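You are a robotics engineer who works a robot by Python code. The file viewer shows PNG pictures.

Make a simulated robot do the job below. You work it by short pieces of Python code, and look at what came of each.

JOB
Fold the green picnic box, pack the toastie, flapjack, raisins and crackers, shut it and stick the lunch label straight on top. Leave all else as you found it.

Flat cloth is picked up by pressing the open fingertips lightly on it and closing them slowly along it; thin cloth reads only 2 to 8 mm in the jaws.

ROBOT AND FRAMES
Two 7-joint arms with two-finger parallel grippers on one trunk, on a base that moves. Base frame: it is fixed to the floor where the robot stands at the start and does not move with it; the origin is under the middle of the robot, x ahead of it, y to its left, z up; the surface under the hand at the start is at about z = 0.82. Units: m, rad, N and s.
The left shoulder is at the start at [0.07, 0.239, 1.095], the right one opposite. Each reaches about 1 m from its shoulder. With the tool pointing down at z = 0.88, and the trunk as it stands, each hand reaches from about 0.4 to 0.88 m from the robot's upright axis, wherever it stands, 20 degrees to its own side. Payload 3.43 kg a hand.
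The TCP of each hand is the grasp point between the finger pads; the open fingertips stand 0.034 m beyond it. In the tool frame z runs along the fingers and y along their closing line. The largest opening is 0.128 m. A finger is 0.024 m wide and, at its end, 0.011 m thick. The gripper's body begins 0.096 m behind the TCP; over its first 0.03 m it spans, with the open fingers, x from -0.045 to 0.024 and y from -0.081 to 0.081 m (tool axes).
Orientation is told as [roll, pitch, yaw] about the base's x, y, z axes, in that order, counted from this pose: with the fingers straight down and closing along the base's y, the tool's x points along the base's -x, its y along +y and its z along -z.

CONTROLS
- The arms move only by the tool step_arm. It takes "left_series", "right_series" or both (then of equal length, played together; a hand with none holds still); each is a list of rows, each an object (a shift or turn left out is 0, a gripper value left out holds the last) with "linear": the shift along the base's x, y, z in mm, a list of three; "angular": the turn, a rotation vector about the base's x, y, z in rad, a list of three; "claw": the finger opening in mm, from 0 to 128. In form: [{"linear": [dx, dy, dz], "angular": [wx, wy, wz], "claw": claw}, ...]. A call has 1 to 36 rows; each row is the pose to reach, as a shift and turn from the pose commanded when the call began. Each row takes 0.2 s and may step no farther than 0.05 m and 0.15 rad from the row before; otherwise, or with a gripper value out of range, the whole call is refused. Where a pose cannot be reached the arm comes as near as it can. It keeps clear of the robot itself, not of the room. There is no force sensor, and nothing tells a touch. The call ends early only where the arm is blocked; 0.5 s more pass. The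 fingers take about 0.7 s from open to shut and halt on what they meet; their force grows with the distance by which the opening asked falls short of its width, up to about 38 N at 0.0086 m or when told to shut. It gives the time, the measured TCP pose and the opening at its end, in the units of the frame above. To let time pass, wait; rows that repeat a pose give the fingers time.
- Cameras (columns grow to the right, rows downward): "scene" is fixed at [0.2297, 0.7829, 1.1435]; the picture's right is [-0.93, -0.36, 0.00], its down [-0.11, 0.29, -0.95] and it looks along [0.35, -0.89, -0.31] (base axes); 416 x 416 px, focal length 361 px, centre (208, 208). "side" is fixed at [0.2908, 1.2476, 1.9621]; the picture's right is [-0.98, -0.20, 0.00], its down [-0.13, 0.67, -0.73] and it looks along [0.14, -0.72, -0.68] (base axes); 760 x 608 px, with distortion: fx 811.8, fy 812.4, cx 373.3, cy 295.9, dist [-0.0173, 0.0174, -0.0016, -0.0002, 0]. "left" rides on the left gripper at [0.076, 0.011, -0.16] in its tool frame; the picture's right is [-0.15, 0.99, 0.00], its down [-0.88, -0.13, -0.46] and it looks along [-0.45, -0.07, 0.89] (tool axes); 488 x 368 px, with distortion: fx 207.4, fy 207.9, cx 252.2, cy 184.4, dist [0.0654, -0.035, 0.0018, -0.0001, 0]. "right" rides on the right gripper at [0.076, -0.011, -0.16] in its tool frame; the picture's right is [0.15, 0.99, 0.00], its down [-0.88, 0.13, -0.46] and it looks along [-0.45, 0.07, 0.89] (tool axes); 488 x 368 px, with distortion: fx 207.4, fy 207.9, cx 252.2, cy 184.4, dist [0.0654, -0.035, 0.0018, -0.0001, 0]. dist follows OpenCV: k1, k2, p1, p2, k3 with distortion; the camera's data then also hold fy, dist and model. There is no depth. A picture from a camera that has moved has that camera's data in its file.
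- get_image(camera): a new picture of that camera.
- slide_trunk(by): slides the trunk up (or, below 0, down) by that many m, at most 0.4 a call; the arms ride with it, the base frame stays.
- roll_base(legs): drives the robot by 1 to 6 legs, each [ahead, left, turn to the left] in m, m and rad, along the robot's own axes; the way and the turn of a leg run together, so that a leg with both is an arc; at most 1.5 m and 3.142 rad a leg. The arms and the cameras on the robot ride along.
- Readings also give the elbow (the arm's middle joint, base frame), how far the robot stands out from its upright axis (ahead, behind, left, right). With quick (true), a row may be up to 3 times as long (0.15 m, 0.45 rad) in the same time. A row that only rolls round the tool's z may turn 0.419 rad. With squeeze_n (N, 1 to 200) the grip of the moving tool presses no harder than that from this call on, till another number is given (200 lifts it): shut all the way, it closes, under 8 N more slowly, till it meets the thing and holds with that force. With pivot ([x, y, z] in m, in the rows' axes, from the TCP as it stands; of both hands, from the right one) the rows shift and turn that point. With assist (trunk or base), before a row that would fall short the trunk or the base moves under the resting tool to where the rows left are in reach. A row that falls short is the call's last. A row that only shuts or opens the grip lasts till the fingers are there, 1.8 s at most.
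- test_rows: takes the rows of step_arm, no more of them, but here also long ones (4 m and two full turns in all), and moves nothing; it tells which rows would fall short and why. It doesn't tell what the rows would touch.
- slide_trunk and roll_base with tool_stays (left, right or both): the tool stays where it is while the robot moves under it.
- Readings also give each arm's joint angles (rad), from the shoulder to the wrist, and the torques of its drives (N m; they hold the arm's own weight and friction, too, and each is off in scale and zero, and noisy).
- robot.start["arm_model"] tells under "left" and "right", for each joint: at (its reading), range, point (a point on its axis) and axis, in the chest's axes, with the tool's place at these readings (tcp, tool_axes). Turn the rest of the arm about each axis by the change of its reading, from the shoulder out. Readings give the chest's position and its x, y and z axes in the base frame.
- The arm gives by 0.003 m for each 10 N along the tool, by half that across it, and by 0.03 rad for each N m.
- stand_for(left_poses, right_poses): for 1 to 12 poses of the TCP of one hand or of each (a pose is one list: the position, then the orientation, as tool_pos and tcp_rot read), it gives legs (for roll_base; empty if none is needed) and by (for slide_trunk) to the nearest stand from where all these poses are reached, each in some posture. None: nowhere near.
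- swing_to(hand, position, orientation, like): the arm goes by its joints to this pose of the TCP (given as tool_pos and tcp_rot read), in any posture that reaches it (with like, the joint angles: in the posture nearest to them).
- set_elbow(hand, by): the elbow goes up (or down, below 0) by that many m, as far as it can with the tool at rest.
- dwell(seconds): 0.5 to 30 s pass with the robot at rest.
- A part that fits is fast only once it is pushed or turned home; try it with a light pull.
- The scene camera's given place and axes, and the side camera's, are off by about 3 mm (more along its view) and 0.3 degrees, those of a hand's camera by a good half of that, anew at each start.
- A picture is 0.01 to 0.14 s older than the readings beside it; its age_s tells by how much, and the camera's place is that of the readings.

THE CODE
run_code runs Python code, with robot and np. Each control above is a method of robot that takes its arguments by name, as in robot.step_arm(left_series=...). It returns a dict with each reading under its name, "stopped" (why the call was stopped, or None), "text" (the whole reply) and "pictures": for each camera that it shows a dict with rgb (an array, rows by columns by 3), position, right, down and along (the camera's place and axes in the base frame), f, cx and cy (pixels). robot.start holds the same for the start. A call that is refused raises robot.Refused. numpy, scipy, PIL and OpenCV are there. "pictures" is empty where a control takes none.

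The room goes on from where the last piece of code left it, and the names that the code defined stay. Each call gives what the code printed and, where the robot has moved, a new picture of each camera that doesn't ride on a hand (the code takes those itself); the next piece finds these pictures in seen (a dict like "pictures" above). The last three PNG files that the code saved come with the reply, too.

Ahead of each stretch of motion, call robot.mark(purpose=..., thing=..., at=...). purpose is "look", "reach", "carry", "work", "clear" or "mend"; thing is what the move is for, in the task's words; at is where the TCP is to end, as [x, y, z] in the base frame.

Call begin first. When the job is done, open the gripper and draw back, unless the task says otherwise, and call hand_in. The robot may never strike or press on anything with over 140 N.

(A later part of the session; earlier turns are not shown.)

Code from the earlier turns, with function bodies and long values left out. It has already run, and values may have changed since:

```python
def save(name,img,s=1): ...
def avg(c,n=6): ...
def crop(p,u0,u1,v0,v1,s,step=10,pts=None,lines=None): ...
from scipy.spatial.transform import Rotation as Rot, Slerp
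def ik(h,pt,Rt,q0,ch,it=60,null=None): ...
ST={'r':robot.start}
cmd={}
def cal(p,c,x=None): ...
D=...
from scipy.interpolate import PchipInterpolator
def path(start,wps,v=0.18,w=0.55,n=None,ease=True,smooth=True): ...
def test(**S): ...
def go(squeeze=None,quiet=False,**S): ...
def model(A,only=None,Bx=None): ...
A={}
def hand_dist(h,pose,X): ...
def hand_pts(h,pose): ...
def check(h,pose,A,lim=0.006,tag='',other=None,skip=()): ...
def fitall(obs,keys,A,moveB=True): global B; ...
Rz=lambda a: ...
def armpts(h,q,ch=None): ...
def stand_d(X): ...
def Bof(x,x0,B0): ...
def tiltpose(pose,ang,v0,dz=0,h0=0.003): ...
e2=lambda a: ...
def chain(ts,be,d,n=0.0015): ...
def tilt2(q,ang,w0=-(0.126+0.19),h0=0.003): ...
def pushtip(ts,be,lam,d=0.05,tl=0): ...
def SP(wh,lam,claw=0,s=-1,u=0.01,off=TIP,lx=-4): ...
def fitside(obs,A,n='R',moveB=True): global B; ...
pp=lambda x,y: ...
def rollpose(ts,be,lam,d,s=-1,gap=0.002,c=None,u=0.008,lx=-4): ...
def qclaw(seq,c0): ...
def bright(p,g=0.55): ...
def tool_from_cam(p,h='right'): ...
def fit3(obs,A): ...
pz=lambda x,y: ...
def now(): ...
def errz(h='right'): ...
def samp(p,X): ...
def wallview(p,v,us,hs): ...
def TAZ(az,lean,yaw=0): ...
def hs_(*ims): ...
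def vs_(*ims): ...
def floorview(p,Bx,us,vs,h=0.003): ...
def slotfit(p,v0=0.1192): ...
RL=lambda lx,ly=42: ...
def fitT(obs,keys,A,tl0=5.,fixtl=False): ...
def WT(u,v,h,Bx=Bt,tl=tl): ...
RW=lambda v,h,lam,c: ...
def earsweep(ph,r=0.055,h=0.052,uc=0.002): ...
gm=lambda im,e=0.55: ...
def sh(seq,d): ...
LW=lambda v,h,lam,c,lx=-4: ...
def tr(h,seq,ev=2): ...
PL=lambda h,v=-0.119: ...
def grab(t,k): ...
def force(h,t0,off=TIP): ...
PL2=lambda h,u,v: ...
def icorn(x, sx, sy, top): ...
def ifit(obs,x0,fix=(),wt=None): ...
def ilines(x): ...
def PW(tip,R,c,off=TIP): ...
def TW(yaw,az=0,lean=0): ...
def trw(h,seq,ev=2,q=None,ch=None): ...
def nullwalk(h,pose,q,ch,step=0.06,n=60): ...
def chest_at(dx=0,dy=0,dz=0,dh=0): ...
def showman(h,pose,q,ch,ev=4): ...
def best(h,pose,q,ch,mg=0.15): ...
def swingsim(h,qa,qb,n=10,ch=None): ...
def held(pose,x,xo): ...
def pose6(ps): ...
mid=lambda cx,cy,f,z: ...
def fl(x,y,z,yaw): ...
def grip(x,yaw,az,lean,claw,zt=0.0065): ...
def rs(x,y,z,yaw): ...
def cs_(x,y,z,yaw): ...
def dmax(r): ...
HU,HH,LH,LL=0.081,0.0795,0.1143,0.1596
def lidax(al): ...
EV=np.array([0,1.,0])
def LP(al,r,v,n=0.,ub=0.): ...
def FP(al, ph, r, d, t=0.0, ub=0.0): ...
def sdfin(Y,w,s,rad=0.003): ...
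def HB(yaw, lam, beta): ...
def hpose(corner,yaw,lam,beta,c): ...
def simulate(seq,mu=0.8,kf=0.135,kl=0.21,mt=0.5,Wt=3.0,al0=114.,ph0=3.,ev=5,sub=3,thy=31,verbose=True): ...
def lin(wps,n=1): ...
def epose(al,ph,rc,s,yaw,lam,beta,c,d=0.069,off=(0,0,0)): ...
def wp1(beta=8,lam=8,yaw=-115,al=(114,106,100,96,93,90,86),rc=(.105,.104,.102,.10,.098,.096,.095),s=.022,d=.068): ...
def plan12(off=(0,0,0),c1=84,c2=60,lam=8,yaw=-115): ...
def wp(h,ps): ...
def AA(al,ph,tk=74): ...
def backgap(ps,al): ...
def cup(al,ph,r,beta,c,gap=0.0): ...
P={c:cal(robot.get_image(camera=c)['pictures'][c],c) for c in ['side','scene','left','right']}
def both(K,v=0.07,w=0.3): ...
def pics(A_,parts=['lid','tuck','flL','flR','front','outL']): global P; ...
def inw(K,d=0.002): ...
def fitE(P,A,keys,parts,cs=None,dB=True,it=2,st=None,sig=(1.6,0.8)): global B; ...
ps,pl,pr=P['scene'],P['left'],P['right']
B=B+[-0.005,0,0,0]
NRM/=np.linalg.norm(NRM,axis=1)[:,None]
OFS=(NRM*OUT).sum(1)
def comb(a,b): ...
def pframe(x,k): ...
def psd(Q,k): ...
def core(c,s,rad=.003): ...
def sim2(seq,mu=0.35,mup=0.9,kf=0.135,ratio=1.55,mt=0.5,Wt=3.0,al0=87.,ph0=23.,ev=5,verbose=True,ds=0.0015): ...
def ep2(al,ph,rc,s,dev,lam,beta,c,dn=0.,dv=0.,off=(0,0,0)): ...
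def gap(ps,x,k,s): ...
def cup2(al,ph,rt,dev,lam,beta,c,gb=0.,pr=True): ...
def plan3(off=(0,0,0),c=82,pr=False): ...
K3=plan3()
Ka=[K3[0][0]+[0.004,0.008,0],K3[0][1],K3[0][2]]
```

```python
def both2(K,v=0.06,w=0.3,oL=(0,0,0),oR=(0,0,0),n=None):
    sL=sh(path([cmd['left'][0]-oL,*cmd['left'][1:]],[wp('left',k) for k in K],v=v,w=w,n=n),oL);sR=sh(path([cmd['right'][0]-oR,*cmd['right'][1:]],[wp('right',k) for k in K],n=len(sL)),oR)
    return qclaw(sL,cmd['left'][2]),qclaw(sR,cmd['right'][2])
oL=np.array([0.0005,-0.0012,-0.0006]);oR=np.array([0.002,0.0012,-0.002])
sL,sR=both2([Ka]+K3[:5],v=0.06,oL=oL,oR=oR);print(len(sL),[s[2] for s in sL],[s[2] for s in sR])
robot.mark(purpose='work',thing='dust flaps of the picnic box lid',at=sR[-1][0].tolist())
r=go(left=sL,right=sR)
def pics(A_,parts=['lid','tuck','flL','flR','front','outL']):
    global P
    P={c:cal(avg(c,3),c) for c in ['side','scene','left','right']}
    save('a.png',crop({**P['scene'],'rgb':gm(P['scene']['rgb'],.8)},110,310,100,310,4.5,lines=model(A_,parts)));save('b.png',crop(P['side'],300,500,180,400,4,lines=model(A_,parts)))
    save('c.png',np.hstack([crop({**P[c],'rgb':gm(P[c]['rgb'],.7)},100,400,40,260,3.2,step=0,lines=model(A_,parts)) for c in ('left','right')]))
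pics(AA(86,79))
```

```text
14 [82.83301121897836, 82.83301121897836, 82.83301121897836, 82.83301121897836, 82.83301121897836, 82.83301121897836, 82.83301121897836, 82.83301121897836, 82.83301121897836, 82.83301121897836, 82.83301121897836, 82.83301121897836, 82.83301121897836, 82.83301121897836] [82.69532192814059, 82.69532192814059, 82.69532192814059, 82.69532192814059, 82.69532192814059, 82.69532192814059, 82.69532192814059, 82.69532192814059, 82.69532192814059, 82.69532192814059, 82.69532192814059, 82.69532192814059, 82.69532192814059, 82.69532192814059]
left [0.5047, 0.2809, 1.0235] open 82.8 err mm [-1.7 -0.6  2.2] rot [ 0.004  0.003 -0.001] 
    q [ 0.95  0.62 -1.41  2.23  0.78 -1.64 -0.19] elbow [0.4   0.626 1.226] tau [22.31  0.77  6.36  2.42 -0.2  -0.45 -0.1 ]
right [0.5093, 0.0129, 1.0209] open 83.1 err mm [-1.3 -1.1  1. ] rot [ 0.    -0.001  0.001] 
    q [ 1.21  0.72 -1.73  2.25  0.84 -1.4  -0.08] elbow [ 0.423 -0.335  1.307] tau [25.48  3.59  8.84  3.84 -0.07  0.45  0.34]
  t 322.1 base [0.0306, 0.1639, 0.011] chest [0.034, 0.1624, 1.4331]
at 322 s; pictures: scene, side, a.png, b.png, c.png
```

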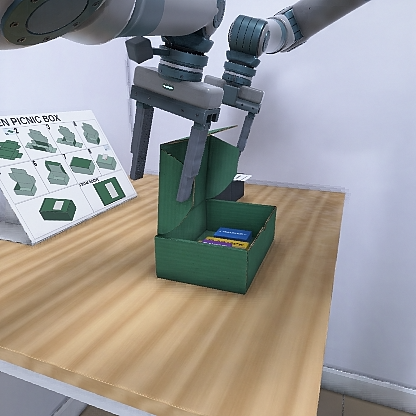

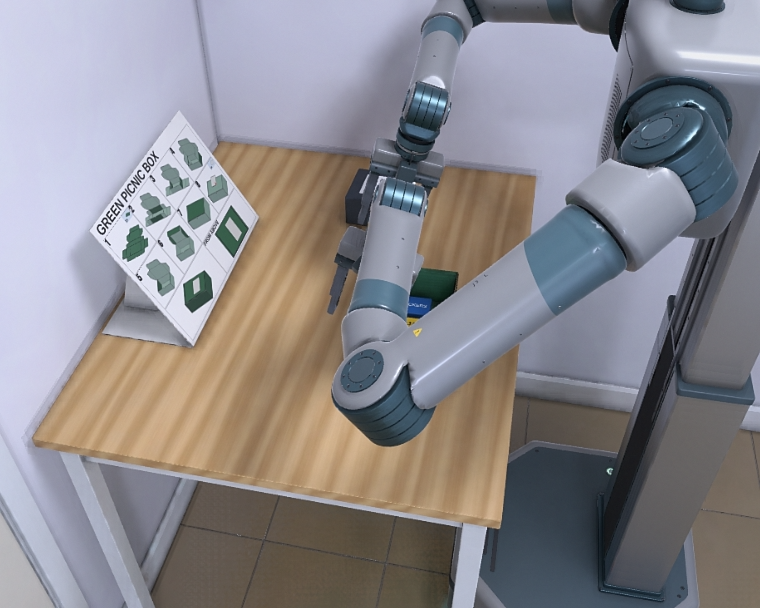

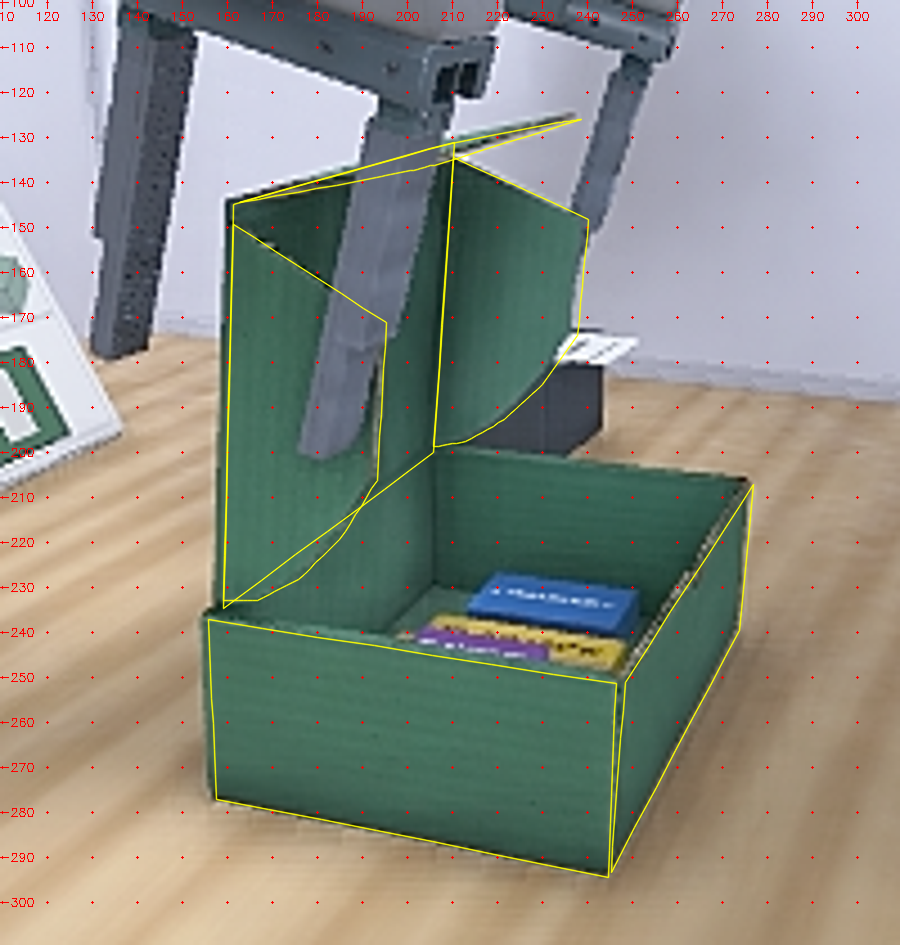

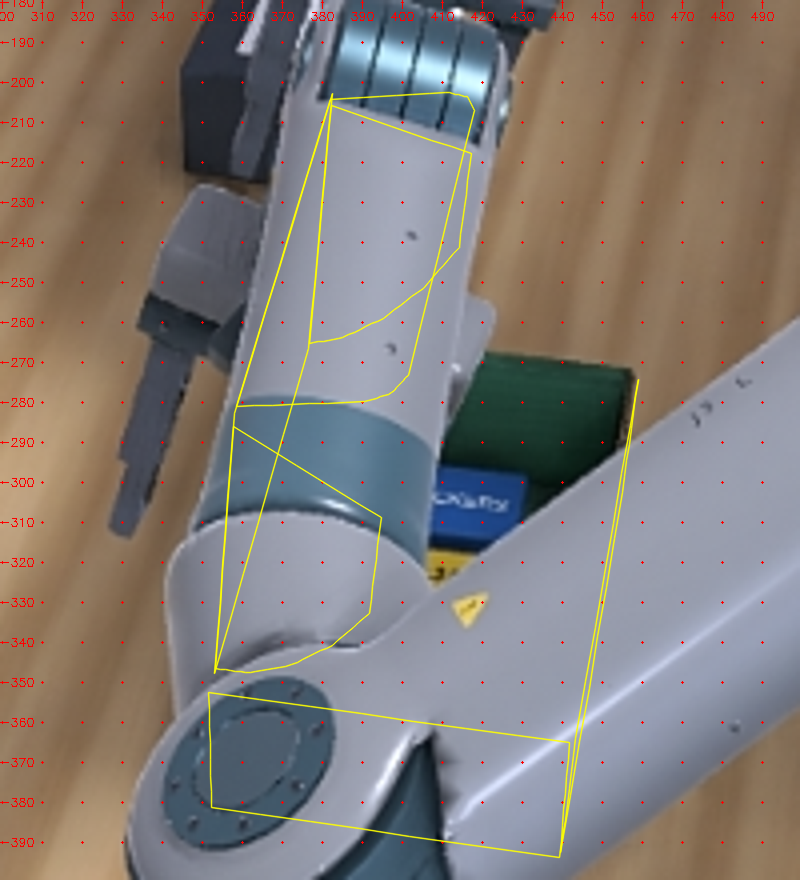

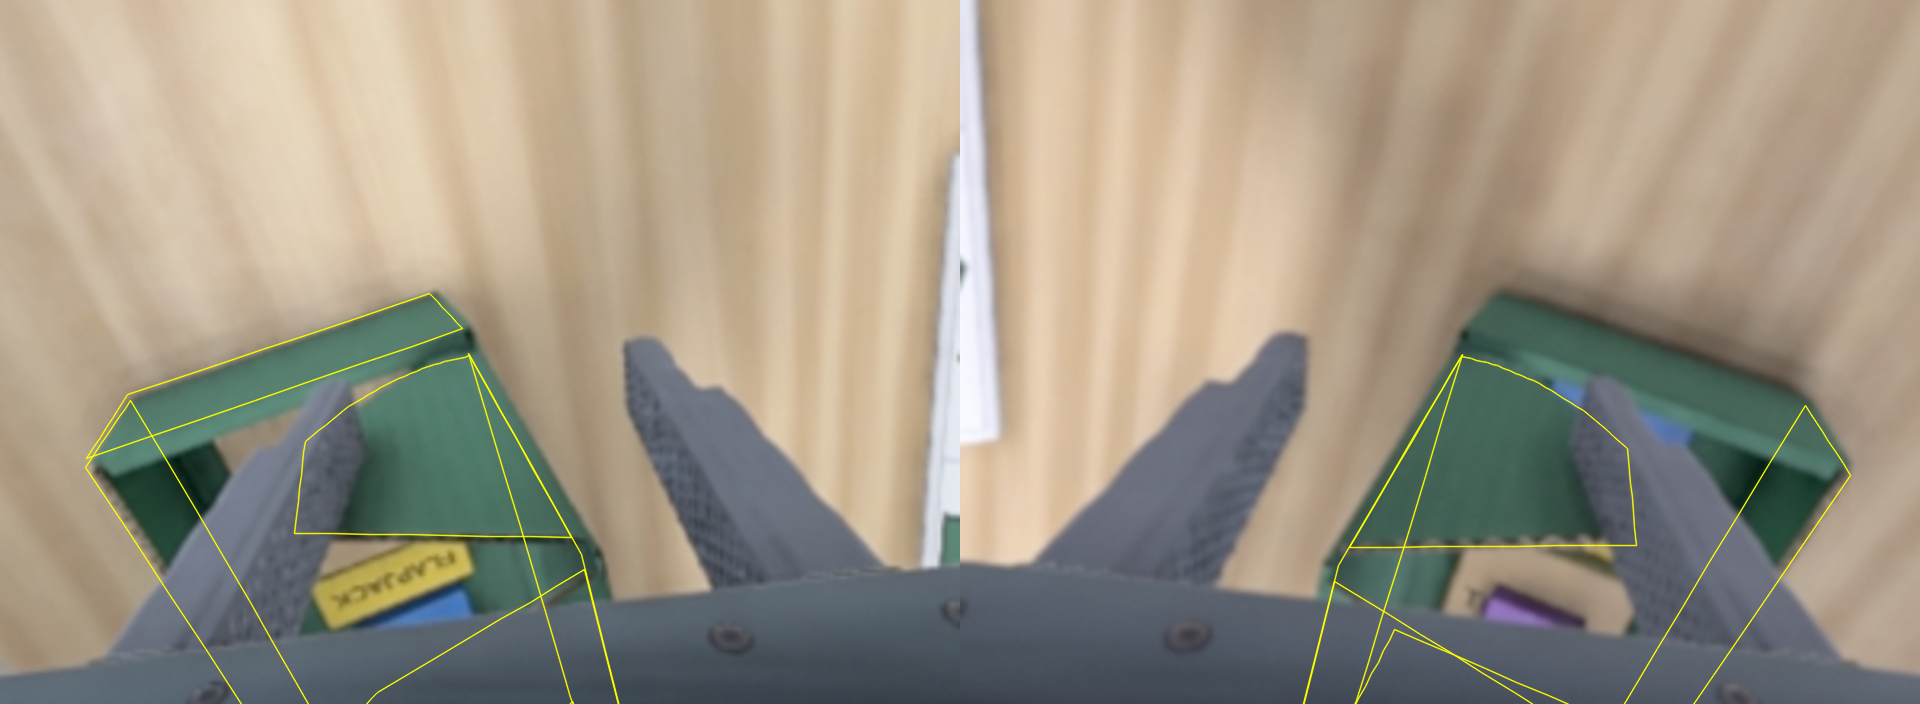

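```python
oL2=oL+[0.0005,-0.0008,-0.001];oR2=oR+[0,0.0012,0]
def both3(K,n,oL,oR):
    sL=path(cmd['left'],sh([wp('left',k) for k in K],oL),n=n);sR=path(cmd['right'],sh([wp('right',k) for k in K],oR),n=n)
    out=[]
    for h,s,sg in (('left',sL,1),('right',sR,-1)):
        q=qclaw(s,cmd[h][2])   # keep the front finger on its way where the opening is rounded
        out.append([[a[0]+sg*a[1][:,1]*(a[2]-b[2])/2000,a[1],a[2]] for a,b in zip(q,s)])
    return out
# time spread evenly over the key poses
def keyed(K,ns,oL,oR):
    out=[]
    for h,o,sg in (('left',oL,1),('right',oR,-1)):
        Ks=[cmd[h]]+sh([wp(h,k) for k in K],o);T=np.r_[0,np.cumsum(ns)];fp=PchipInterpolator(T,np.array([k[0] for k in Ks]));sl=Slerp(T,Rot.from_matrix([k[1] for k in Ks]))
        s=[[fp(t),sl(t).as_matrix(),float(np.interp(t,T,[k[2] for k in Ks]))] for t in range(1,T[-1]+1)];q=qclaw(s,cmd[h][2])
        out.append([[a[0]+sg*a[1][:,1]*(a[2]-b[2])/2000,a[1],a[2]] for a,b in zip(q,s)])
    return out
sL,sR=keyed(K3[5:8],[3,3,2],oL2,oR2);print([round(s[2]) for s in sL])
robot.mark(purpose='work',thing='lid and dust flaps of the picnic box',at=sR[-1][0].tolist())
r=go(left=sL,right=sR)
pics(AA(78,98))
```

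```text
[83, 83, 83, 78, 74, 70, 66, 62]
left [0.4808, 0.2582, 1.0119] open 62.6 err mm [-2.6  0.1  1.2] rot [ 0.     0.003 -0.001] 
    q [ 0.93  0.62 -1.48  2.29  0.69 -1.55 -0.35] elbow [0.393 0.628 1.218] tau [20.34  0.31  5.94  2.55 -0.29 -0.16 -0.1 ]
right [0.4871, 0.0352, 1.0125] open 62.0 err mm [ 0.4 -2.2  2.2] rot [-0.001 -0.003 -0.005] 
    q [ 1.2   0.71 -1.8   2.31  0.72 -1.33 -0.21] elbow [ 0.421 -0.328  1.302] tau [24.27  4.31  8.86  4.23 -0.26  0.65  0.39]
  t 324.2 base [0.0306, 0.1639, 0.011] chest [0.0336, 0.1625, 1.4334]
at 324 s; pictures: scene, side, a.png, b.png, c.png
```

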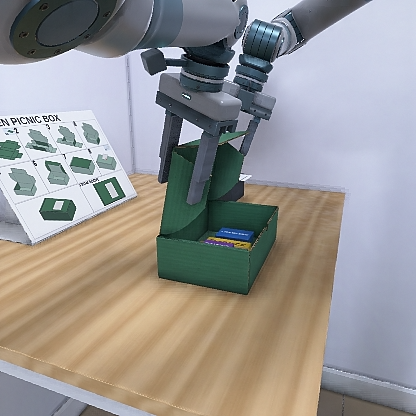

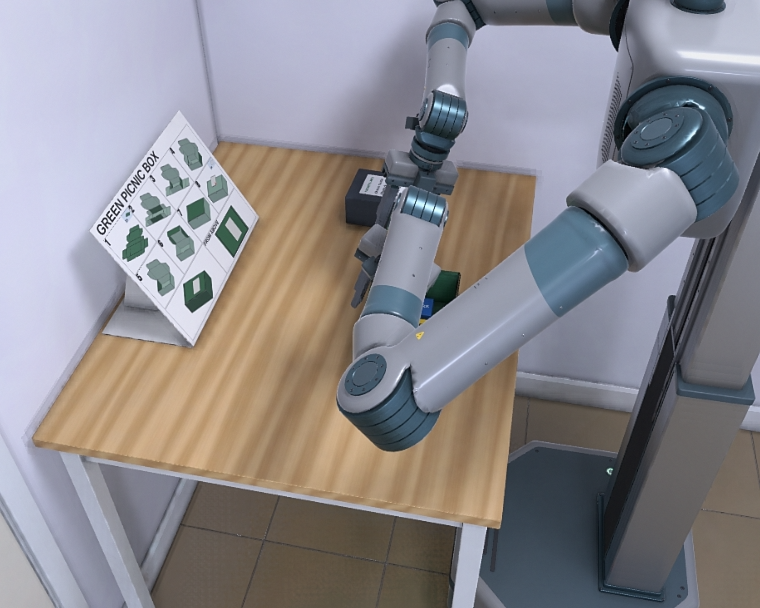

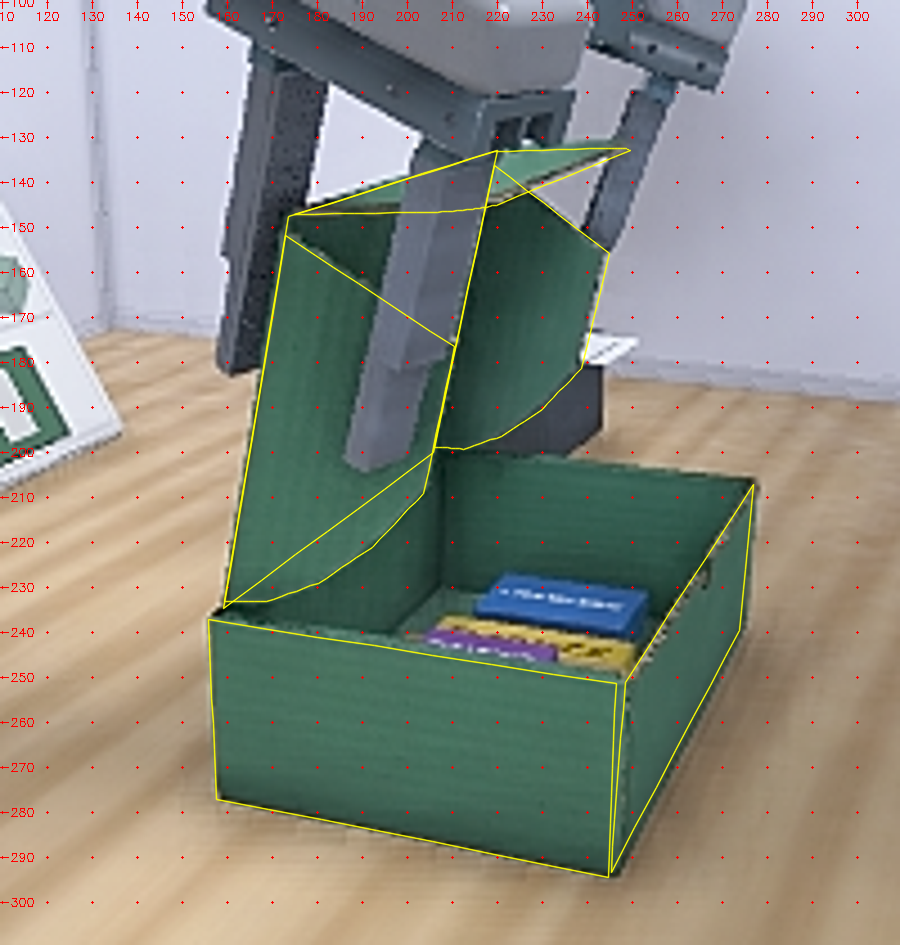

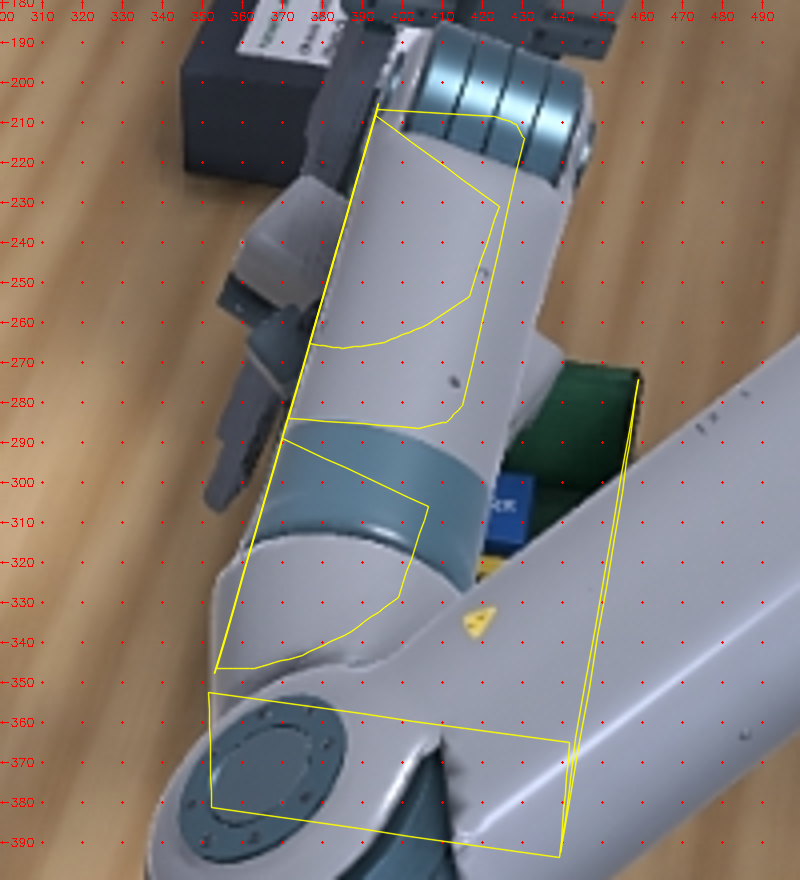

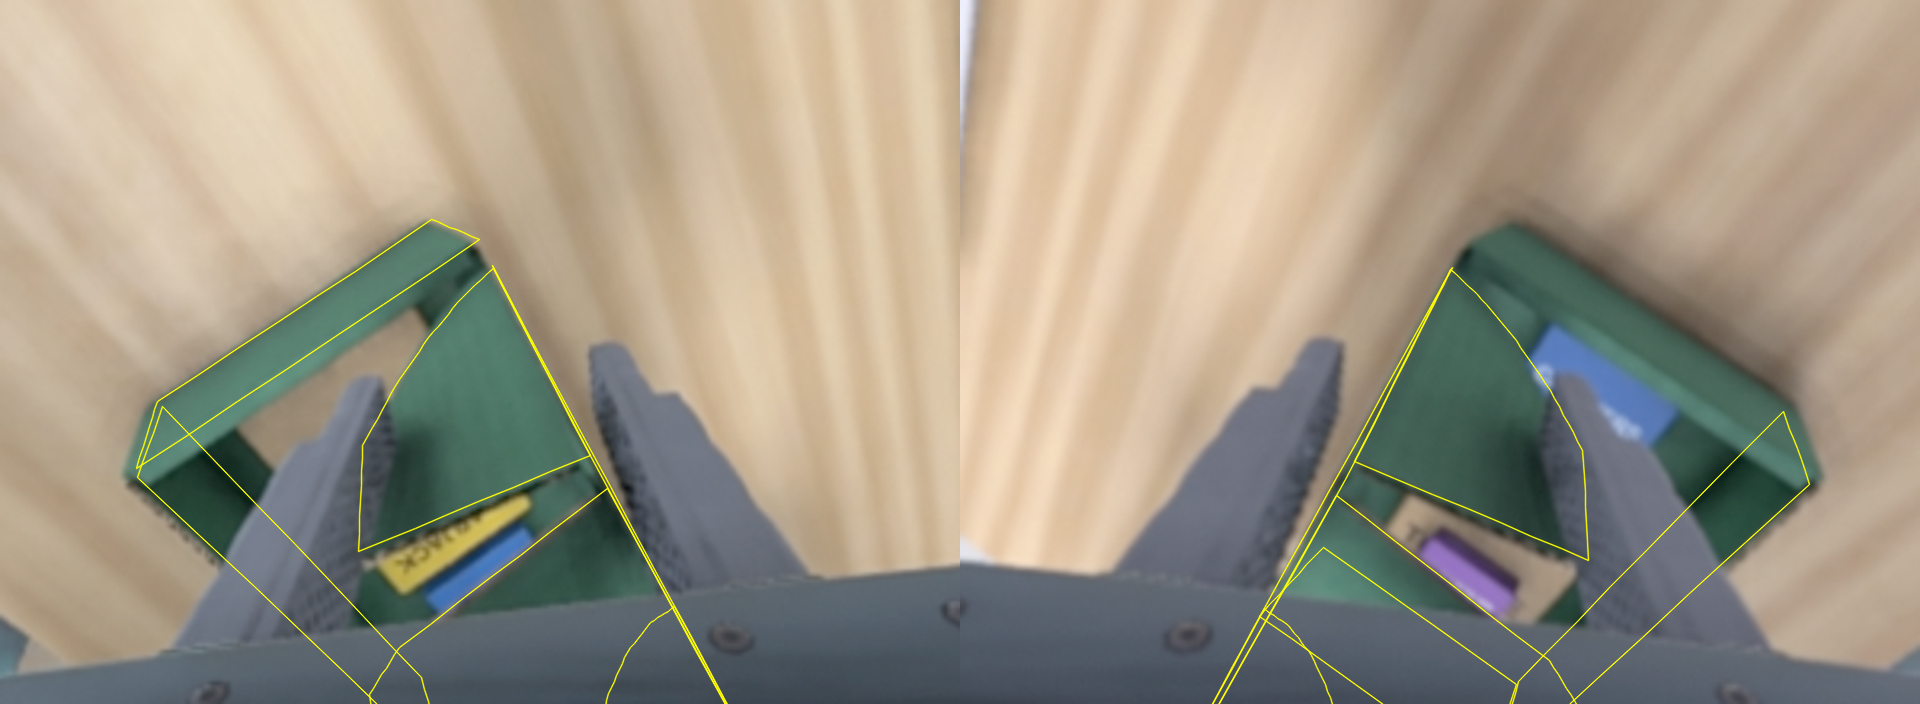

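```python
B=B+[-0.0025,0,0,0]
sL,sR=keyed(K3[8:],[3,2,2,3],oL2+[0.001,-0.0005,-0.0005],oR2+[-0.001,0.0005,0]);print([round(s[2]) for s in sL])
robot.mark(purpose='work',thing='lid of the picnic box',at=sR[-1][0].tolist())
r=go(left=sL,right=sR)
pics(AA(42,95))
```

```text
[62, 62, 58, 58, 54, 54, 50, 50, 50, 46]
left [0.4395, 0.2635, 0.9645] open 46.3 err mm [-0.6  0.   1.4] rot [ 0.005  0.003 -0.004] 
    q [ 0.73  0.63 -1.67  2.36  0.07 -1.59 -0.26] elbow [0.337 0.631 1.162] tau [15.72  2.43  5.02  3.95 -0.51 -0.51 -0.04]
right [0.4405, 0.0306, 0.9636] open 46.5 err mm [-1.  -0.5  0.4] rot [-0.    -0.008  0.003] 
    q [ 0.94  0.71 -1.94  2.39  0.05 -1.48 -0.07] elbow [ 0.373 -0.329  1.22 ] tau [17.73  8.14  5.31  6.53 -0.05  0.16  0.09]
  t 326.8 base [0.0306, 0.1639, 0.011] chest [0.0317, 0.1636, 1.4332]
at 327 s; pictures: scene, side, a.png, b.png, c.png
```

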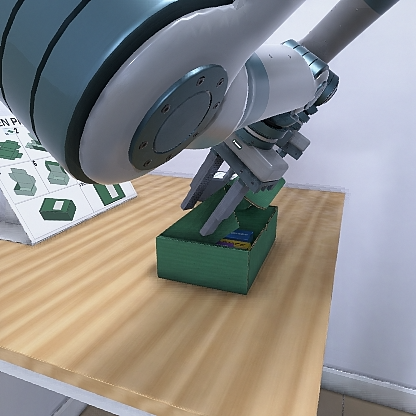

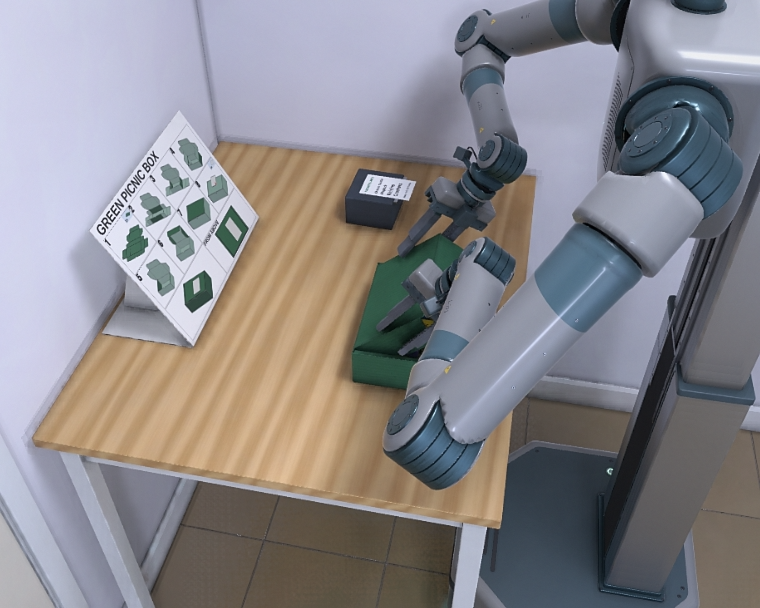

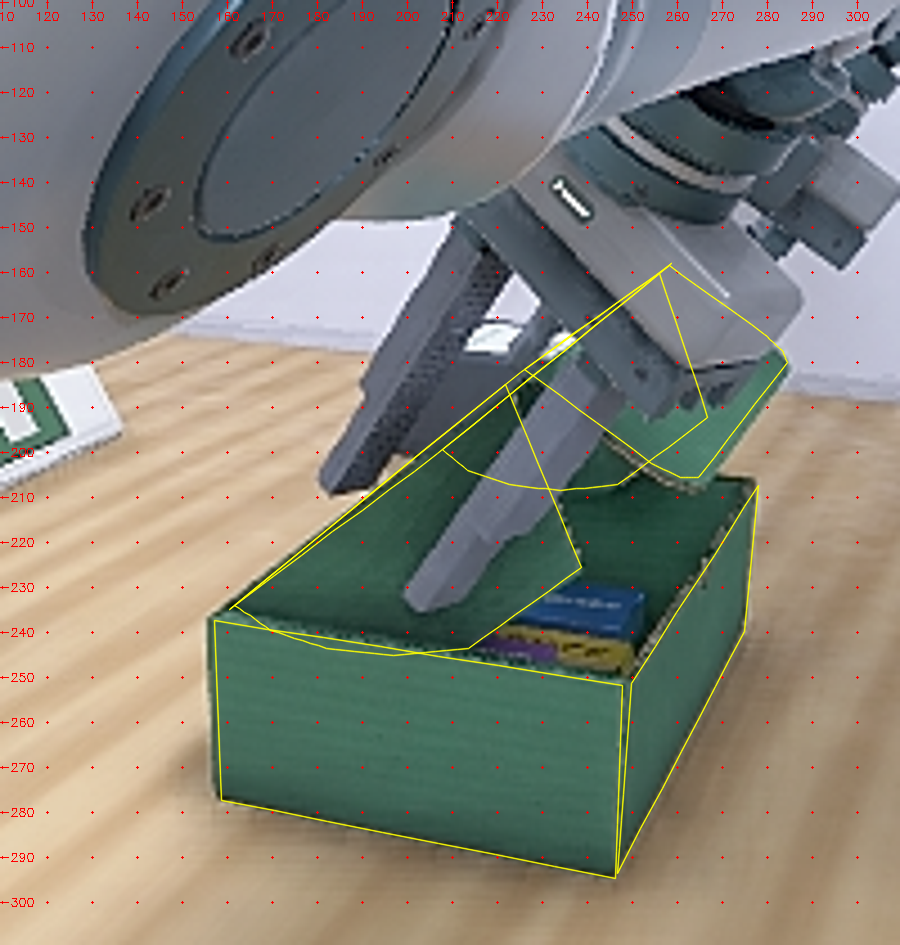

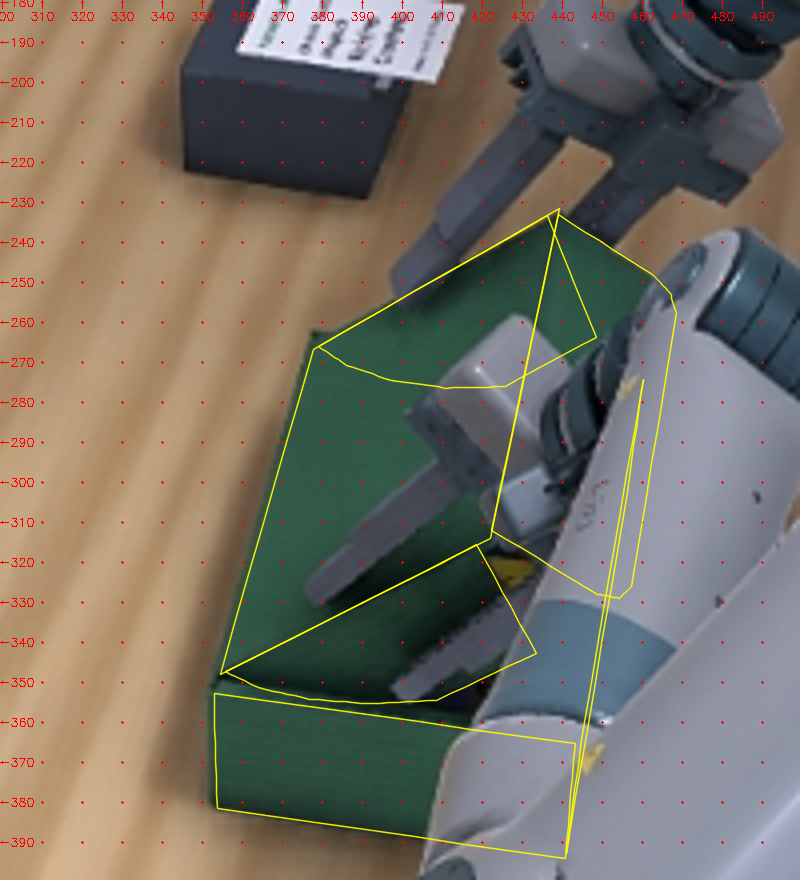

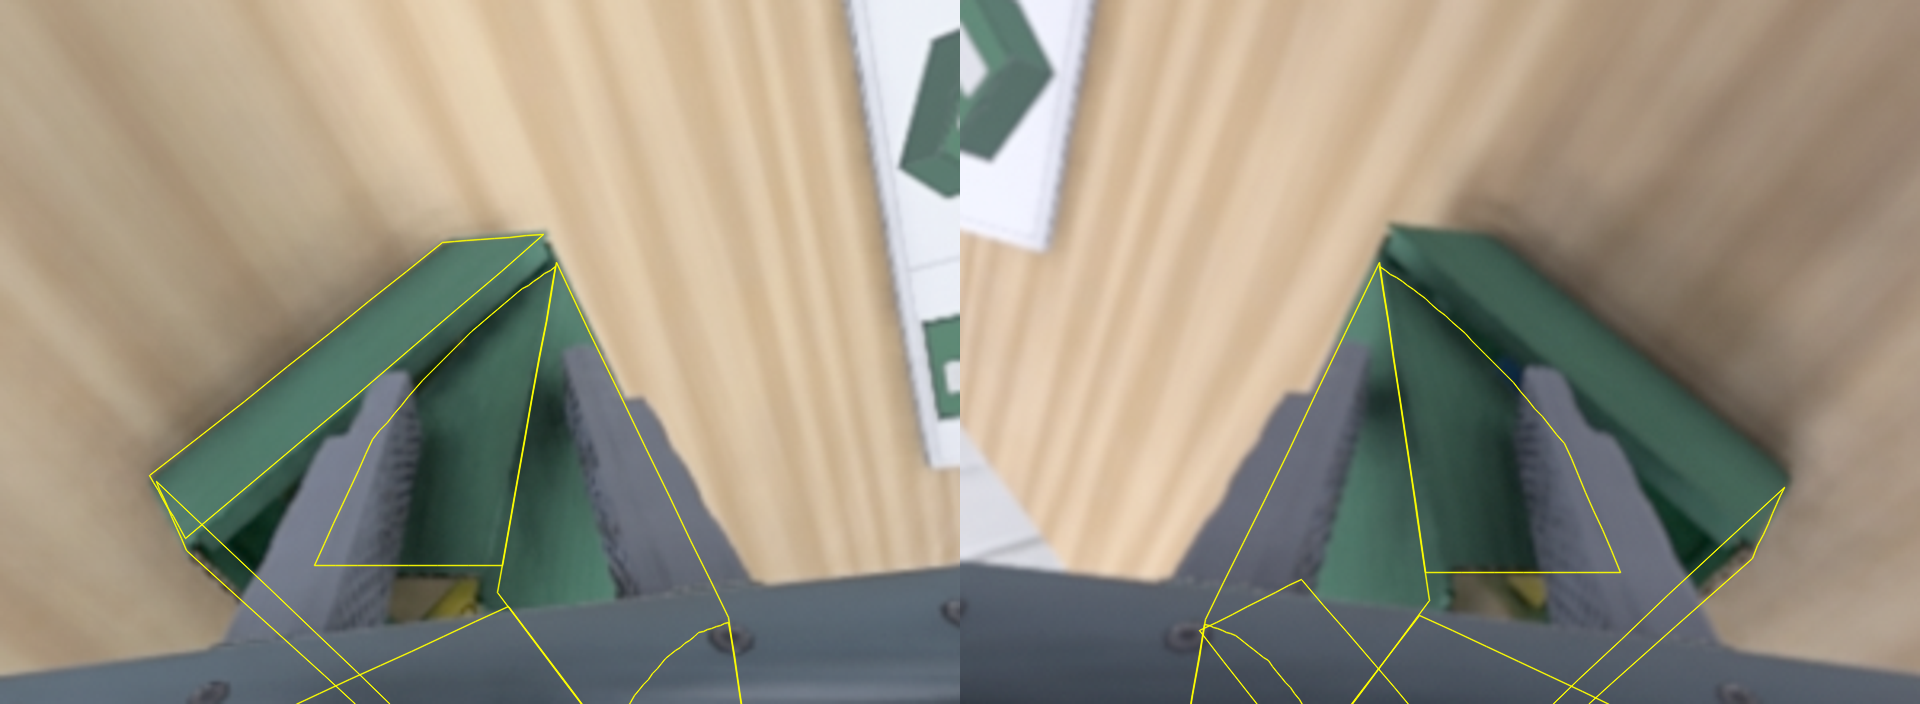

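```python
def tuckpose(al,ta,b,a,v=0.035,cmin=None):
    er,en=lidax(al);t=np.radians(ta);et=np.cos(t)*er+np.sin(t)*en;nt=-np.sin(t)*er+np.cos(t)*en
    C=LP(al,LL,v);Pb=C-a*er-0.0045*en;Pf=C+b*et-0.0045*nt;d=Pb-Pf;L=np.linalg.norm(d);beta=np.degrees(np.arctan2(d[2],d[0]));R=HB(-90,0,beta);c=(L-0.006)*1000
    return [(Pb+Pf)/2-0.031*R[:,2],R,c],beta
def lidpress(al,a,beta,c,v=0.035,dn=0.):
    er,en=lidax(al);R=HB(-90,0,beta);Pb=LP(al,LL-a,v)-(0.0045-dn)*en
    return [Pb-R@np.array([0,c/2000+.003,.031]),R,c]
TK=[(42,76,.050,.028),(36,90,.050,.036),(31,104,.050,.042),(27,109,.049,.044),(22,107,.045,.044)]
KT=[]
for t in TK:
    k,b_=tuckpose(*t);KT.append(k);print(t,'beta %.1f c %.1f'%(b_,k[2]));check('right',wp('right',k),AA(t[0],90,t[1]),0.015,'   ',other=cmd['left'])
KE=[lidpress(17,.042,22,70),lidpress(8,.034,17,70),lidpress(0,.028,12,70)]
for k,al in zip(KE,(17,8,0)): check('right',wp('right',k),AA(al,90,92),0.02,'  e')
k0=KT[0];kk=K3[-1]
pre=[[kk[0]+[0.0,0.014,0.008],kk[1],52],[np.array([-0.035,0.145,0.178]),HB(-100,5,22),62],[k0[0]-0.012*k0[1][:,2]+[0,0.095,0],HB(-92,2,9),k0[2]+2],[k0[0]-0.010*k0[1][:,2]+[0,0.02,0],k0[1],k0[2]+2],k0]
print(kk[0],k0[0])
sR=path(cmd['right'],[wp('right',k) for k in pre],v=0.1,w=0.4)
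for x in sR: check('right',x,AA(42,90,75),0.012,'pre',other=cmd['left'])
full=sR+path(sR[-1],[wp('right',k) for k in KT[1:]+KE],v=0.08);trw('right',full,2);test(right=full)
```

```text
(42, 76, 0.05, 0.028) beta 7.4 c 62.4
    tip-/lid 1.5; tip+/tuck 1.4
(36, 90, 0.05, 0.036) beta 17.4 c 61.9
    tip-/lid 1.5; tip+/tuck 1.0
(31, 104, 0.05, 0.042) beta 26.6 c 58.0
    tip-/lid 1.9; tip+/tuck 0.5
(27, 109, 0.049, 0.044) beta 31.3 c 55.5
    tip-/lid 0.6; tip+/tuck 1.0
(22, 107, 0.045, 0.044) beta 32.3 c 54.2
    tip+/front 10.0; tip-/lid 0.6; tip+/tuck 0.5
  e tip+/front 15.9; tip-/lid 1.7; tip+/tuck 14.7
  e tip-/lid 1.7
  e tip-/lid 1.6
[-0.006  0.119  0.145] [-0.052  0.035  0.197]
pre tip-/lid 5.2; tip+/flR 4.9; fing+/flR 8.8; tip-/flR 8.2
pre tip-/lid 11.2; tip-/flR 11.2
pre tip-/lid 11.3; tip-/flR 11.3
pre tip-/lid 11.4; tip-/flR 11.5
pre clear
pre clear
pre clear
pre tip-/lid 11.9; tip-/flR 11.9
pre tip-/lid 10.1; tip+/tuck 11.7; tip-/flR 10.1
pre tip-/lid 9.6; tip+/tuck 10.3; tip-/flR 9.6
pre tip-/lid 8.9; tip+/tuck 10.0
pre tip-/lid 8.2; tip+/tuck 9.6
pre tip-/lid 4.5; tip+/tuck 5.5
pre tip-/lid 1.5; tip+/tuck 0.6
0 [0.46  0.026 0.941] 49.0 [ 0.96  0.73 -1.93  2.39  0.08 -1.45 -0.08] 0.0 [ 0.37 -0.34  1.23] 0.12 ymin -0.339
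2 [0.448 0.01  0.954] 56.1 [ 0.99  0.77 -1.89  2.44  0.23 -1.47 -0.04] 0.0 [ 0.37 -0.35  1.25] 0.07 ymin -0.351
4 [0.426 0.005 0.966] 61.6 [ 1.01  0.78 -1.83  2.49  0.41 -1.52  0.03] 0.0 [ 0.37 -0.35  1.25] 0.03 ymin -0.352
6 [0.408 0.009 0.985] 63.3 [ 1.06  0.74 -1.75  2.51  0.66 -1.58  0.11] 0.0 [ 0.39 -0.34  1.26] 0.01 ymin -0.341
8 [0.398 0.021 0.996] 64.4 [ 1.09  0.69 -1.69  2.48  0.85 -1.61  0.18] 0.0 [ 0.41 -0.32  1.27] 0.04 ymin -0.322
10 [0.398 0.061 0.995] 64.4 [ 1.08  0.56 -1.67  2.42  0.89 -1.68  0.27] 0.0 [ 0.43 -0.27  1.25] 0.09 ymin -0.273
12 [0.398 0.103 0.989] 63.3 [ 1.07  0.43 -1.67  2.35  0.91 -1.72  0.32] 0.0 [ 0.45 -0.22  1.24] 0.16 ymin -0.223
14 [0.398 0.112 0.977] 62.2 [ 1.05  0.4  -1.71  2.34  0.83 -1.73  0.35] 0.0 [ 0.45 -0.21  1.23] 0.17 ymin -0.212
16 [0.399 0.112 0.956] 60.2 [ 0.99  0.37 -1.85  2.37  0.52 -1.81  0.43] 0.0 [ 0.44 -0.2   1.2 ] 0.14 ymin -0.198
18 [0.4   0.112 0.934] 55.0 [ 0.94  0.33 -2.    2.35  0.23 -1.89  0.48] 0.0 [ 0.42 -0.18  1.18] 0.12 ymin -0.184
20 [0.384 0.112 0.922] 67.6 [ 0.93  0.35 -1.93  2.34  0.38 -1.8   0.45] 0.0 [ 0.42 -0.19  1.18] 0.18 ymin -0.194
22 [0.362 0.111 0.9  ] 70.0 [ 0.92  0.38 -1.89  2.29  0.53 -1.7   0.41] 0.0 [ 0.42 -0.2   1.18] 0.22 ymin -0.204
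23 [0.358 0.111 0.893] 70.0 [ 0.92  0.39 -1.88  2.27  0.57 -1.66  0.39] 0.0 [ 0.42 -0.21  1.18] 0.24 ymin -0.207
TEST 24 rows: right hand would fall short: row 7 (row 7: joint 4 at its end (1 is at the shoulder); short by 0.014 m and 0.07 rad; another posture of the arm reaches the last pose; with assist the robot looks for a place from which the rows are in reach)
at 327 s; pictures: scene, side
```

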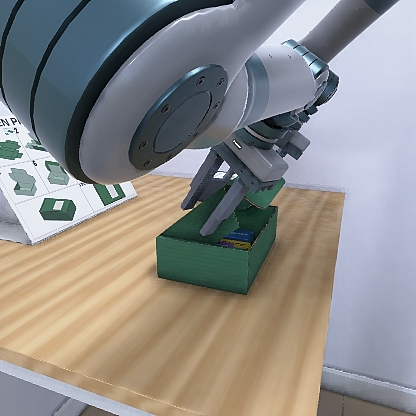

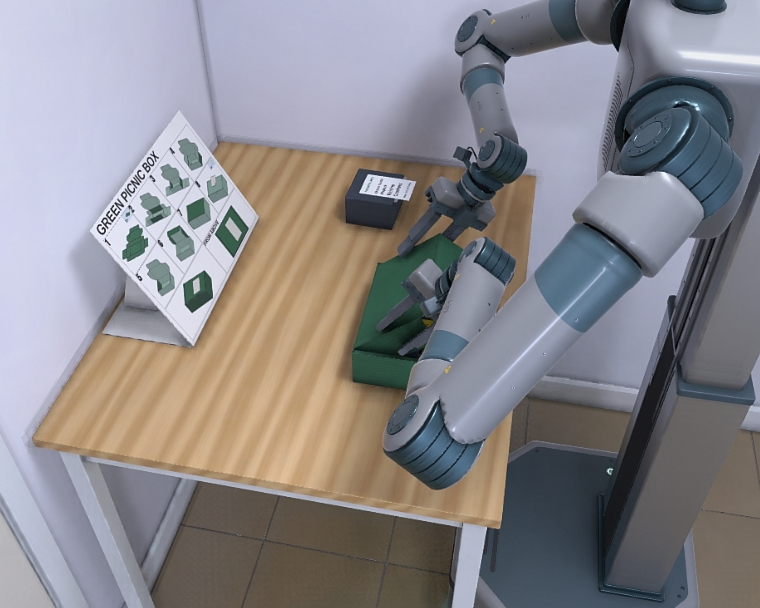

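```python
pre=[[kk[0]+[0.0,0.014,0.007],HB(-108,7,31),52],[np.array([-0.016,0.142,0.172]),HB(-99,2,16),60],[k0[0]-0.010*k0[1][:,2]+[0.003,0.098,0],HB(-91,-2,4),k0[2]+3.5],[k0[0]-0.009*k0[1][:,2]+[0,0.025,0],HB(-90,0,6),k0[2]+3.5],[k0[0]-0.003*k0[1][:,2],k0[1],k0[2]+3.5]]
sR=qclaw(path(cmd['right'],[wp('right',k) for k in pre],v=0.1,w=0.45),cmd['right'][2])
for x in sR: check('right',x,AA(42,90,75),0.012,'pre %.0f'%x[2],other=cmd['left'])
full=sR+path(sR[-1],[wp('right',k) for k in KT[1:]+KE],v=0.08);trw('right',full,2);test(right=full)
X=hand_pts('left',cmd['left']);print([round(min(hand_dist('right',x,X).values()),3) for x in full])
```

```text
pre 46 tip-/lid 2.4; fing-/lid 11.5; tip+/flR 4.2; fing+/flR 8.2; tip-/flR 5.3
pre 53 tip-/lid 8.5; tip-/flR 8.5
pre 53 tip-/lid 9.2; tip-/flR 9.2
pre 57 tip-/lid 11.8; tip-/flR 11.8
pre 57 clear
pre 61 clear
pre 61 clear
pre 65 tip-/lid 11.5; tip-/flR 11.5
pre 65 tip-/lid 6.5; tip-/flR 6.5
pre 65 tip-/lid 6.5; tip+/tuck 10.9; tip-/flR 6.5
pre 65 tip-/lid 6.5; tip+/tuck 10.7
pre 65 tip-/lid 6.6; tip+/tuck 10.0
pre 65 tip-/lid 4.9; tip+/tuck 6.8
pre 65 tip-/lid 4.1; tip+/tuck 3.6
0 [0.459 0.025 0.94 ] 46.0 [ 0.97  0.73 -1.92  2.39  0.13 -1.46 -0.07] 0.0 [ 0.37 -0.34  1.23] 0.12 ymin -0.338
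2 [0.453 0.011 0.95 ] 53.0 [ 1.02  0.75 -1.86  2.41  0.36 -1.47 -0.04] 0.0 [ 0.38 -0.34  1.25] 0.11 ymin -0.343
4 [0.442 0.007 0.957] 57.3 [ 1.06  0.74 -1.79  2.39  0.6  -1.5   0.  ] 0.0 [ 0.39 -0.34  1.26] 0.12 ymin -0.339
6 [0.416 0.008 0.982] 61.3 [ 1.1   0.7  -1.72  2.42  0.84 -1.59  0.1 ] 0.0 [ 0.41 -0.33  1.27] 0.09 ymin -0.326
8 [0.398 0.019 0.993] 65.2 [ 1.11  0.65 -1.68  2.41  0.98 -1.63  0.18] 0.0002 [ 0.42 -0.31  1.27] 0.1 ymin -0.309
10 [0.397 0.061 0.993] 65.2 [ 1.1   0.54 -1.67  2.39  0.96 -1.67  0.26] 0.0 [ 0.44 -0.27  1.26] 0.12 ymin -0.268
12 [0.397 0.102 0.989] 65.2 [ 1.08  0.43 -1.68  2.35  0.93 -1.7   0.32] 0.0 [ 0.45 -0.22  1.24] 0.17 ymin -0.224
14 [0.397 0.112 0.979] 64.3 [ 1.06  0.4  -1.71  2.35  0.83 -1.72  0.36] 0.0 [ 0.45 -0.21  1.23] 0.17 ymin -0.211
16 [0.399 0.112 0.956] 60.2 [ 1.    0.36 -1.86  2.37  0.52 -1.81  0.44] 0.0 [ 0.44 -0.2   1.21] 0.14 ymin -0.197
18 [0.4   0.112 0.934] 55.0 [ 0.95  0.32 -2.01  2.35  0.24 -1.88  0.49] 0.0 [ 0.43 -0.18  1.18] 0.12 ymin -0.182
20 [0.384 0.112 0.923] 67.5 [ 0.94  0.35 -1.95  2.34  0.39 -1.8   0.47] 0.0 [ 0.43 -0.19  1.18] 0.18 ymin -0.192
22 [0.362 0.111 0.9  ] 70.0 [ 0.93  0.38 -1.9   2.29  0.53 -1.69  0.42] 0.0 [ 0.42 -0.2   1.18] 0.22 ymin -0.203
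23 [0.358 0.111 0.893] 70.0 [ 0.93  0.38 -1.89  2.27  0.57 -1.65  0.4 ] 0.0 [ 0.42 -0.21  1.18] 0.24 ymin -0.206
TEST 24 rows: every row is in reach
[np.float64(0.147), np.float64(0.156), np.float64(0.16), np.float64(0.164), np.float64(0.166), np.float64(0.166), np.float64(0.165), np.float64(0.161), np.float64(0.154), np.float64(0.137), np.float64(0.115), np.float64(0.094), np.float64(0.075), np.float64(0.066), np.float64(0.065), np.float64(0.063), np.float64(0.062), np.float64(0.062), np.float64(0.067), np.float64(0.068), np.float64(0.065), np.float64(0.064), np.float64(0.063), np.float64(0.062)]
at 327 s; pictures: scene, side
```

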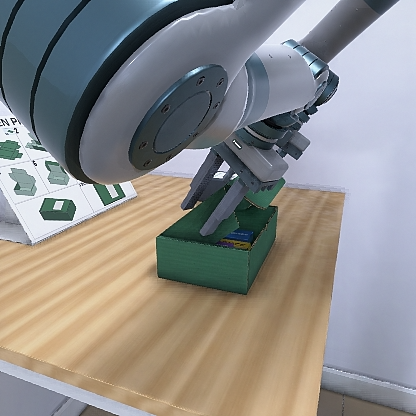

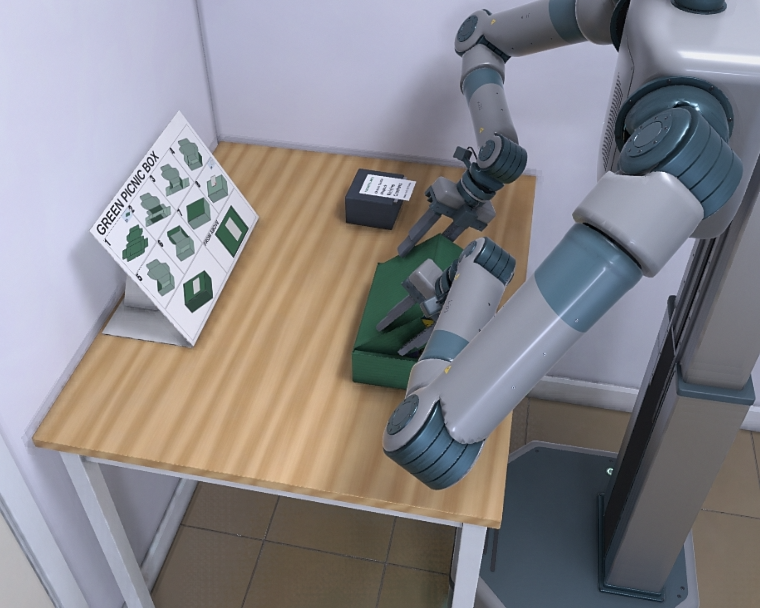

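```python
pre=[[kk[0]+[0.0,0.014,0.008],HB(-108,7,31),52],[np.array([-0.016,0.142,0.173]),HB(-99,2,16),60],[k0[0]-0.013*k0[1][:,2]+[0.003,0.098,0],HB(-91,-2,4),k0[2]+3.5],[k0[0]-0.011*k0[1][:,2]+[0,0.025,0],HB(-90,0,6),k0[2]+3.5],[k0[0]-0.003*k0[1][:,2],k0[1],k0[2]+3.5]]
sR=qclaw(path(cmd['right'],[wp('right',k) for k in pre],v=0.1,w=0.45),cmd['right'][2])
cl=cmd['left'];sL=[[cl[0]+[0,0.0025,0],cl[1],cl[2]]]+[[cl[0]+[0,0.005,0],cl[1],cl[2]]]*(len(sR)-1)
assert test(left=sL,right=sR)
robot.mark(purpose='reach',thing='tuck flap of the picnic box lid',at=sR[-1][0].tolist())
r=go(left=sL,right=sR)
pics(AA(42,90,75))
```

```text
TEST 14 rows: every row is in reach
left [0.4396, 0.2698, 0.9639] open 46.5 err mm [-0.5  1.3  0.8] rot [ 0.003  0.001 -0.004] 
    q [ 0.74  0.65 -1.67  2.37  0.07 -1.58 -0.26] elbow [0.338 0.638 1.161] tau [14.4   3.02  3.87  3.23 -0.27 -0.45 -0.07]
right [0.3924, 0.1111, 1.0213] open 65.3 err mm [-1.1 -0.5  1.1] rot [-0.002 -0.002  0.002] 
    q [ 1.09  0.4  -1.69  2.35  0.91 -1.72  0.36] elbow [ 0.457 -0.213  1.24 ] tau [24.    1.42  7.41  4.78 -0.21 -0.17  0.33]
  t 330.2 base [0.0306, 0.1639, 0.011] chest [0.0325, 0.1636, 1.4329]
at 330 s; pictures: scene, side, a.png, b.png, c.png
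```

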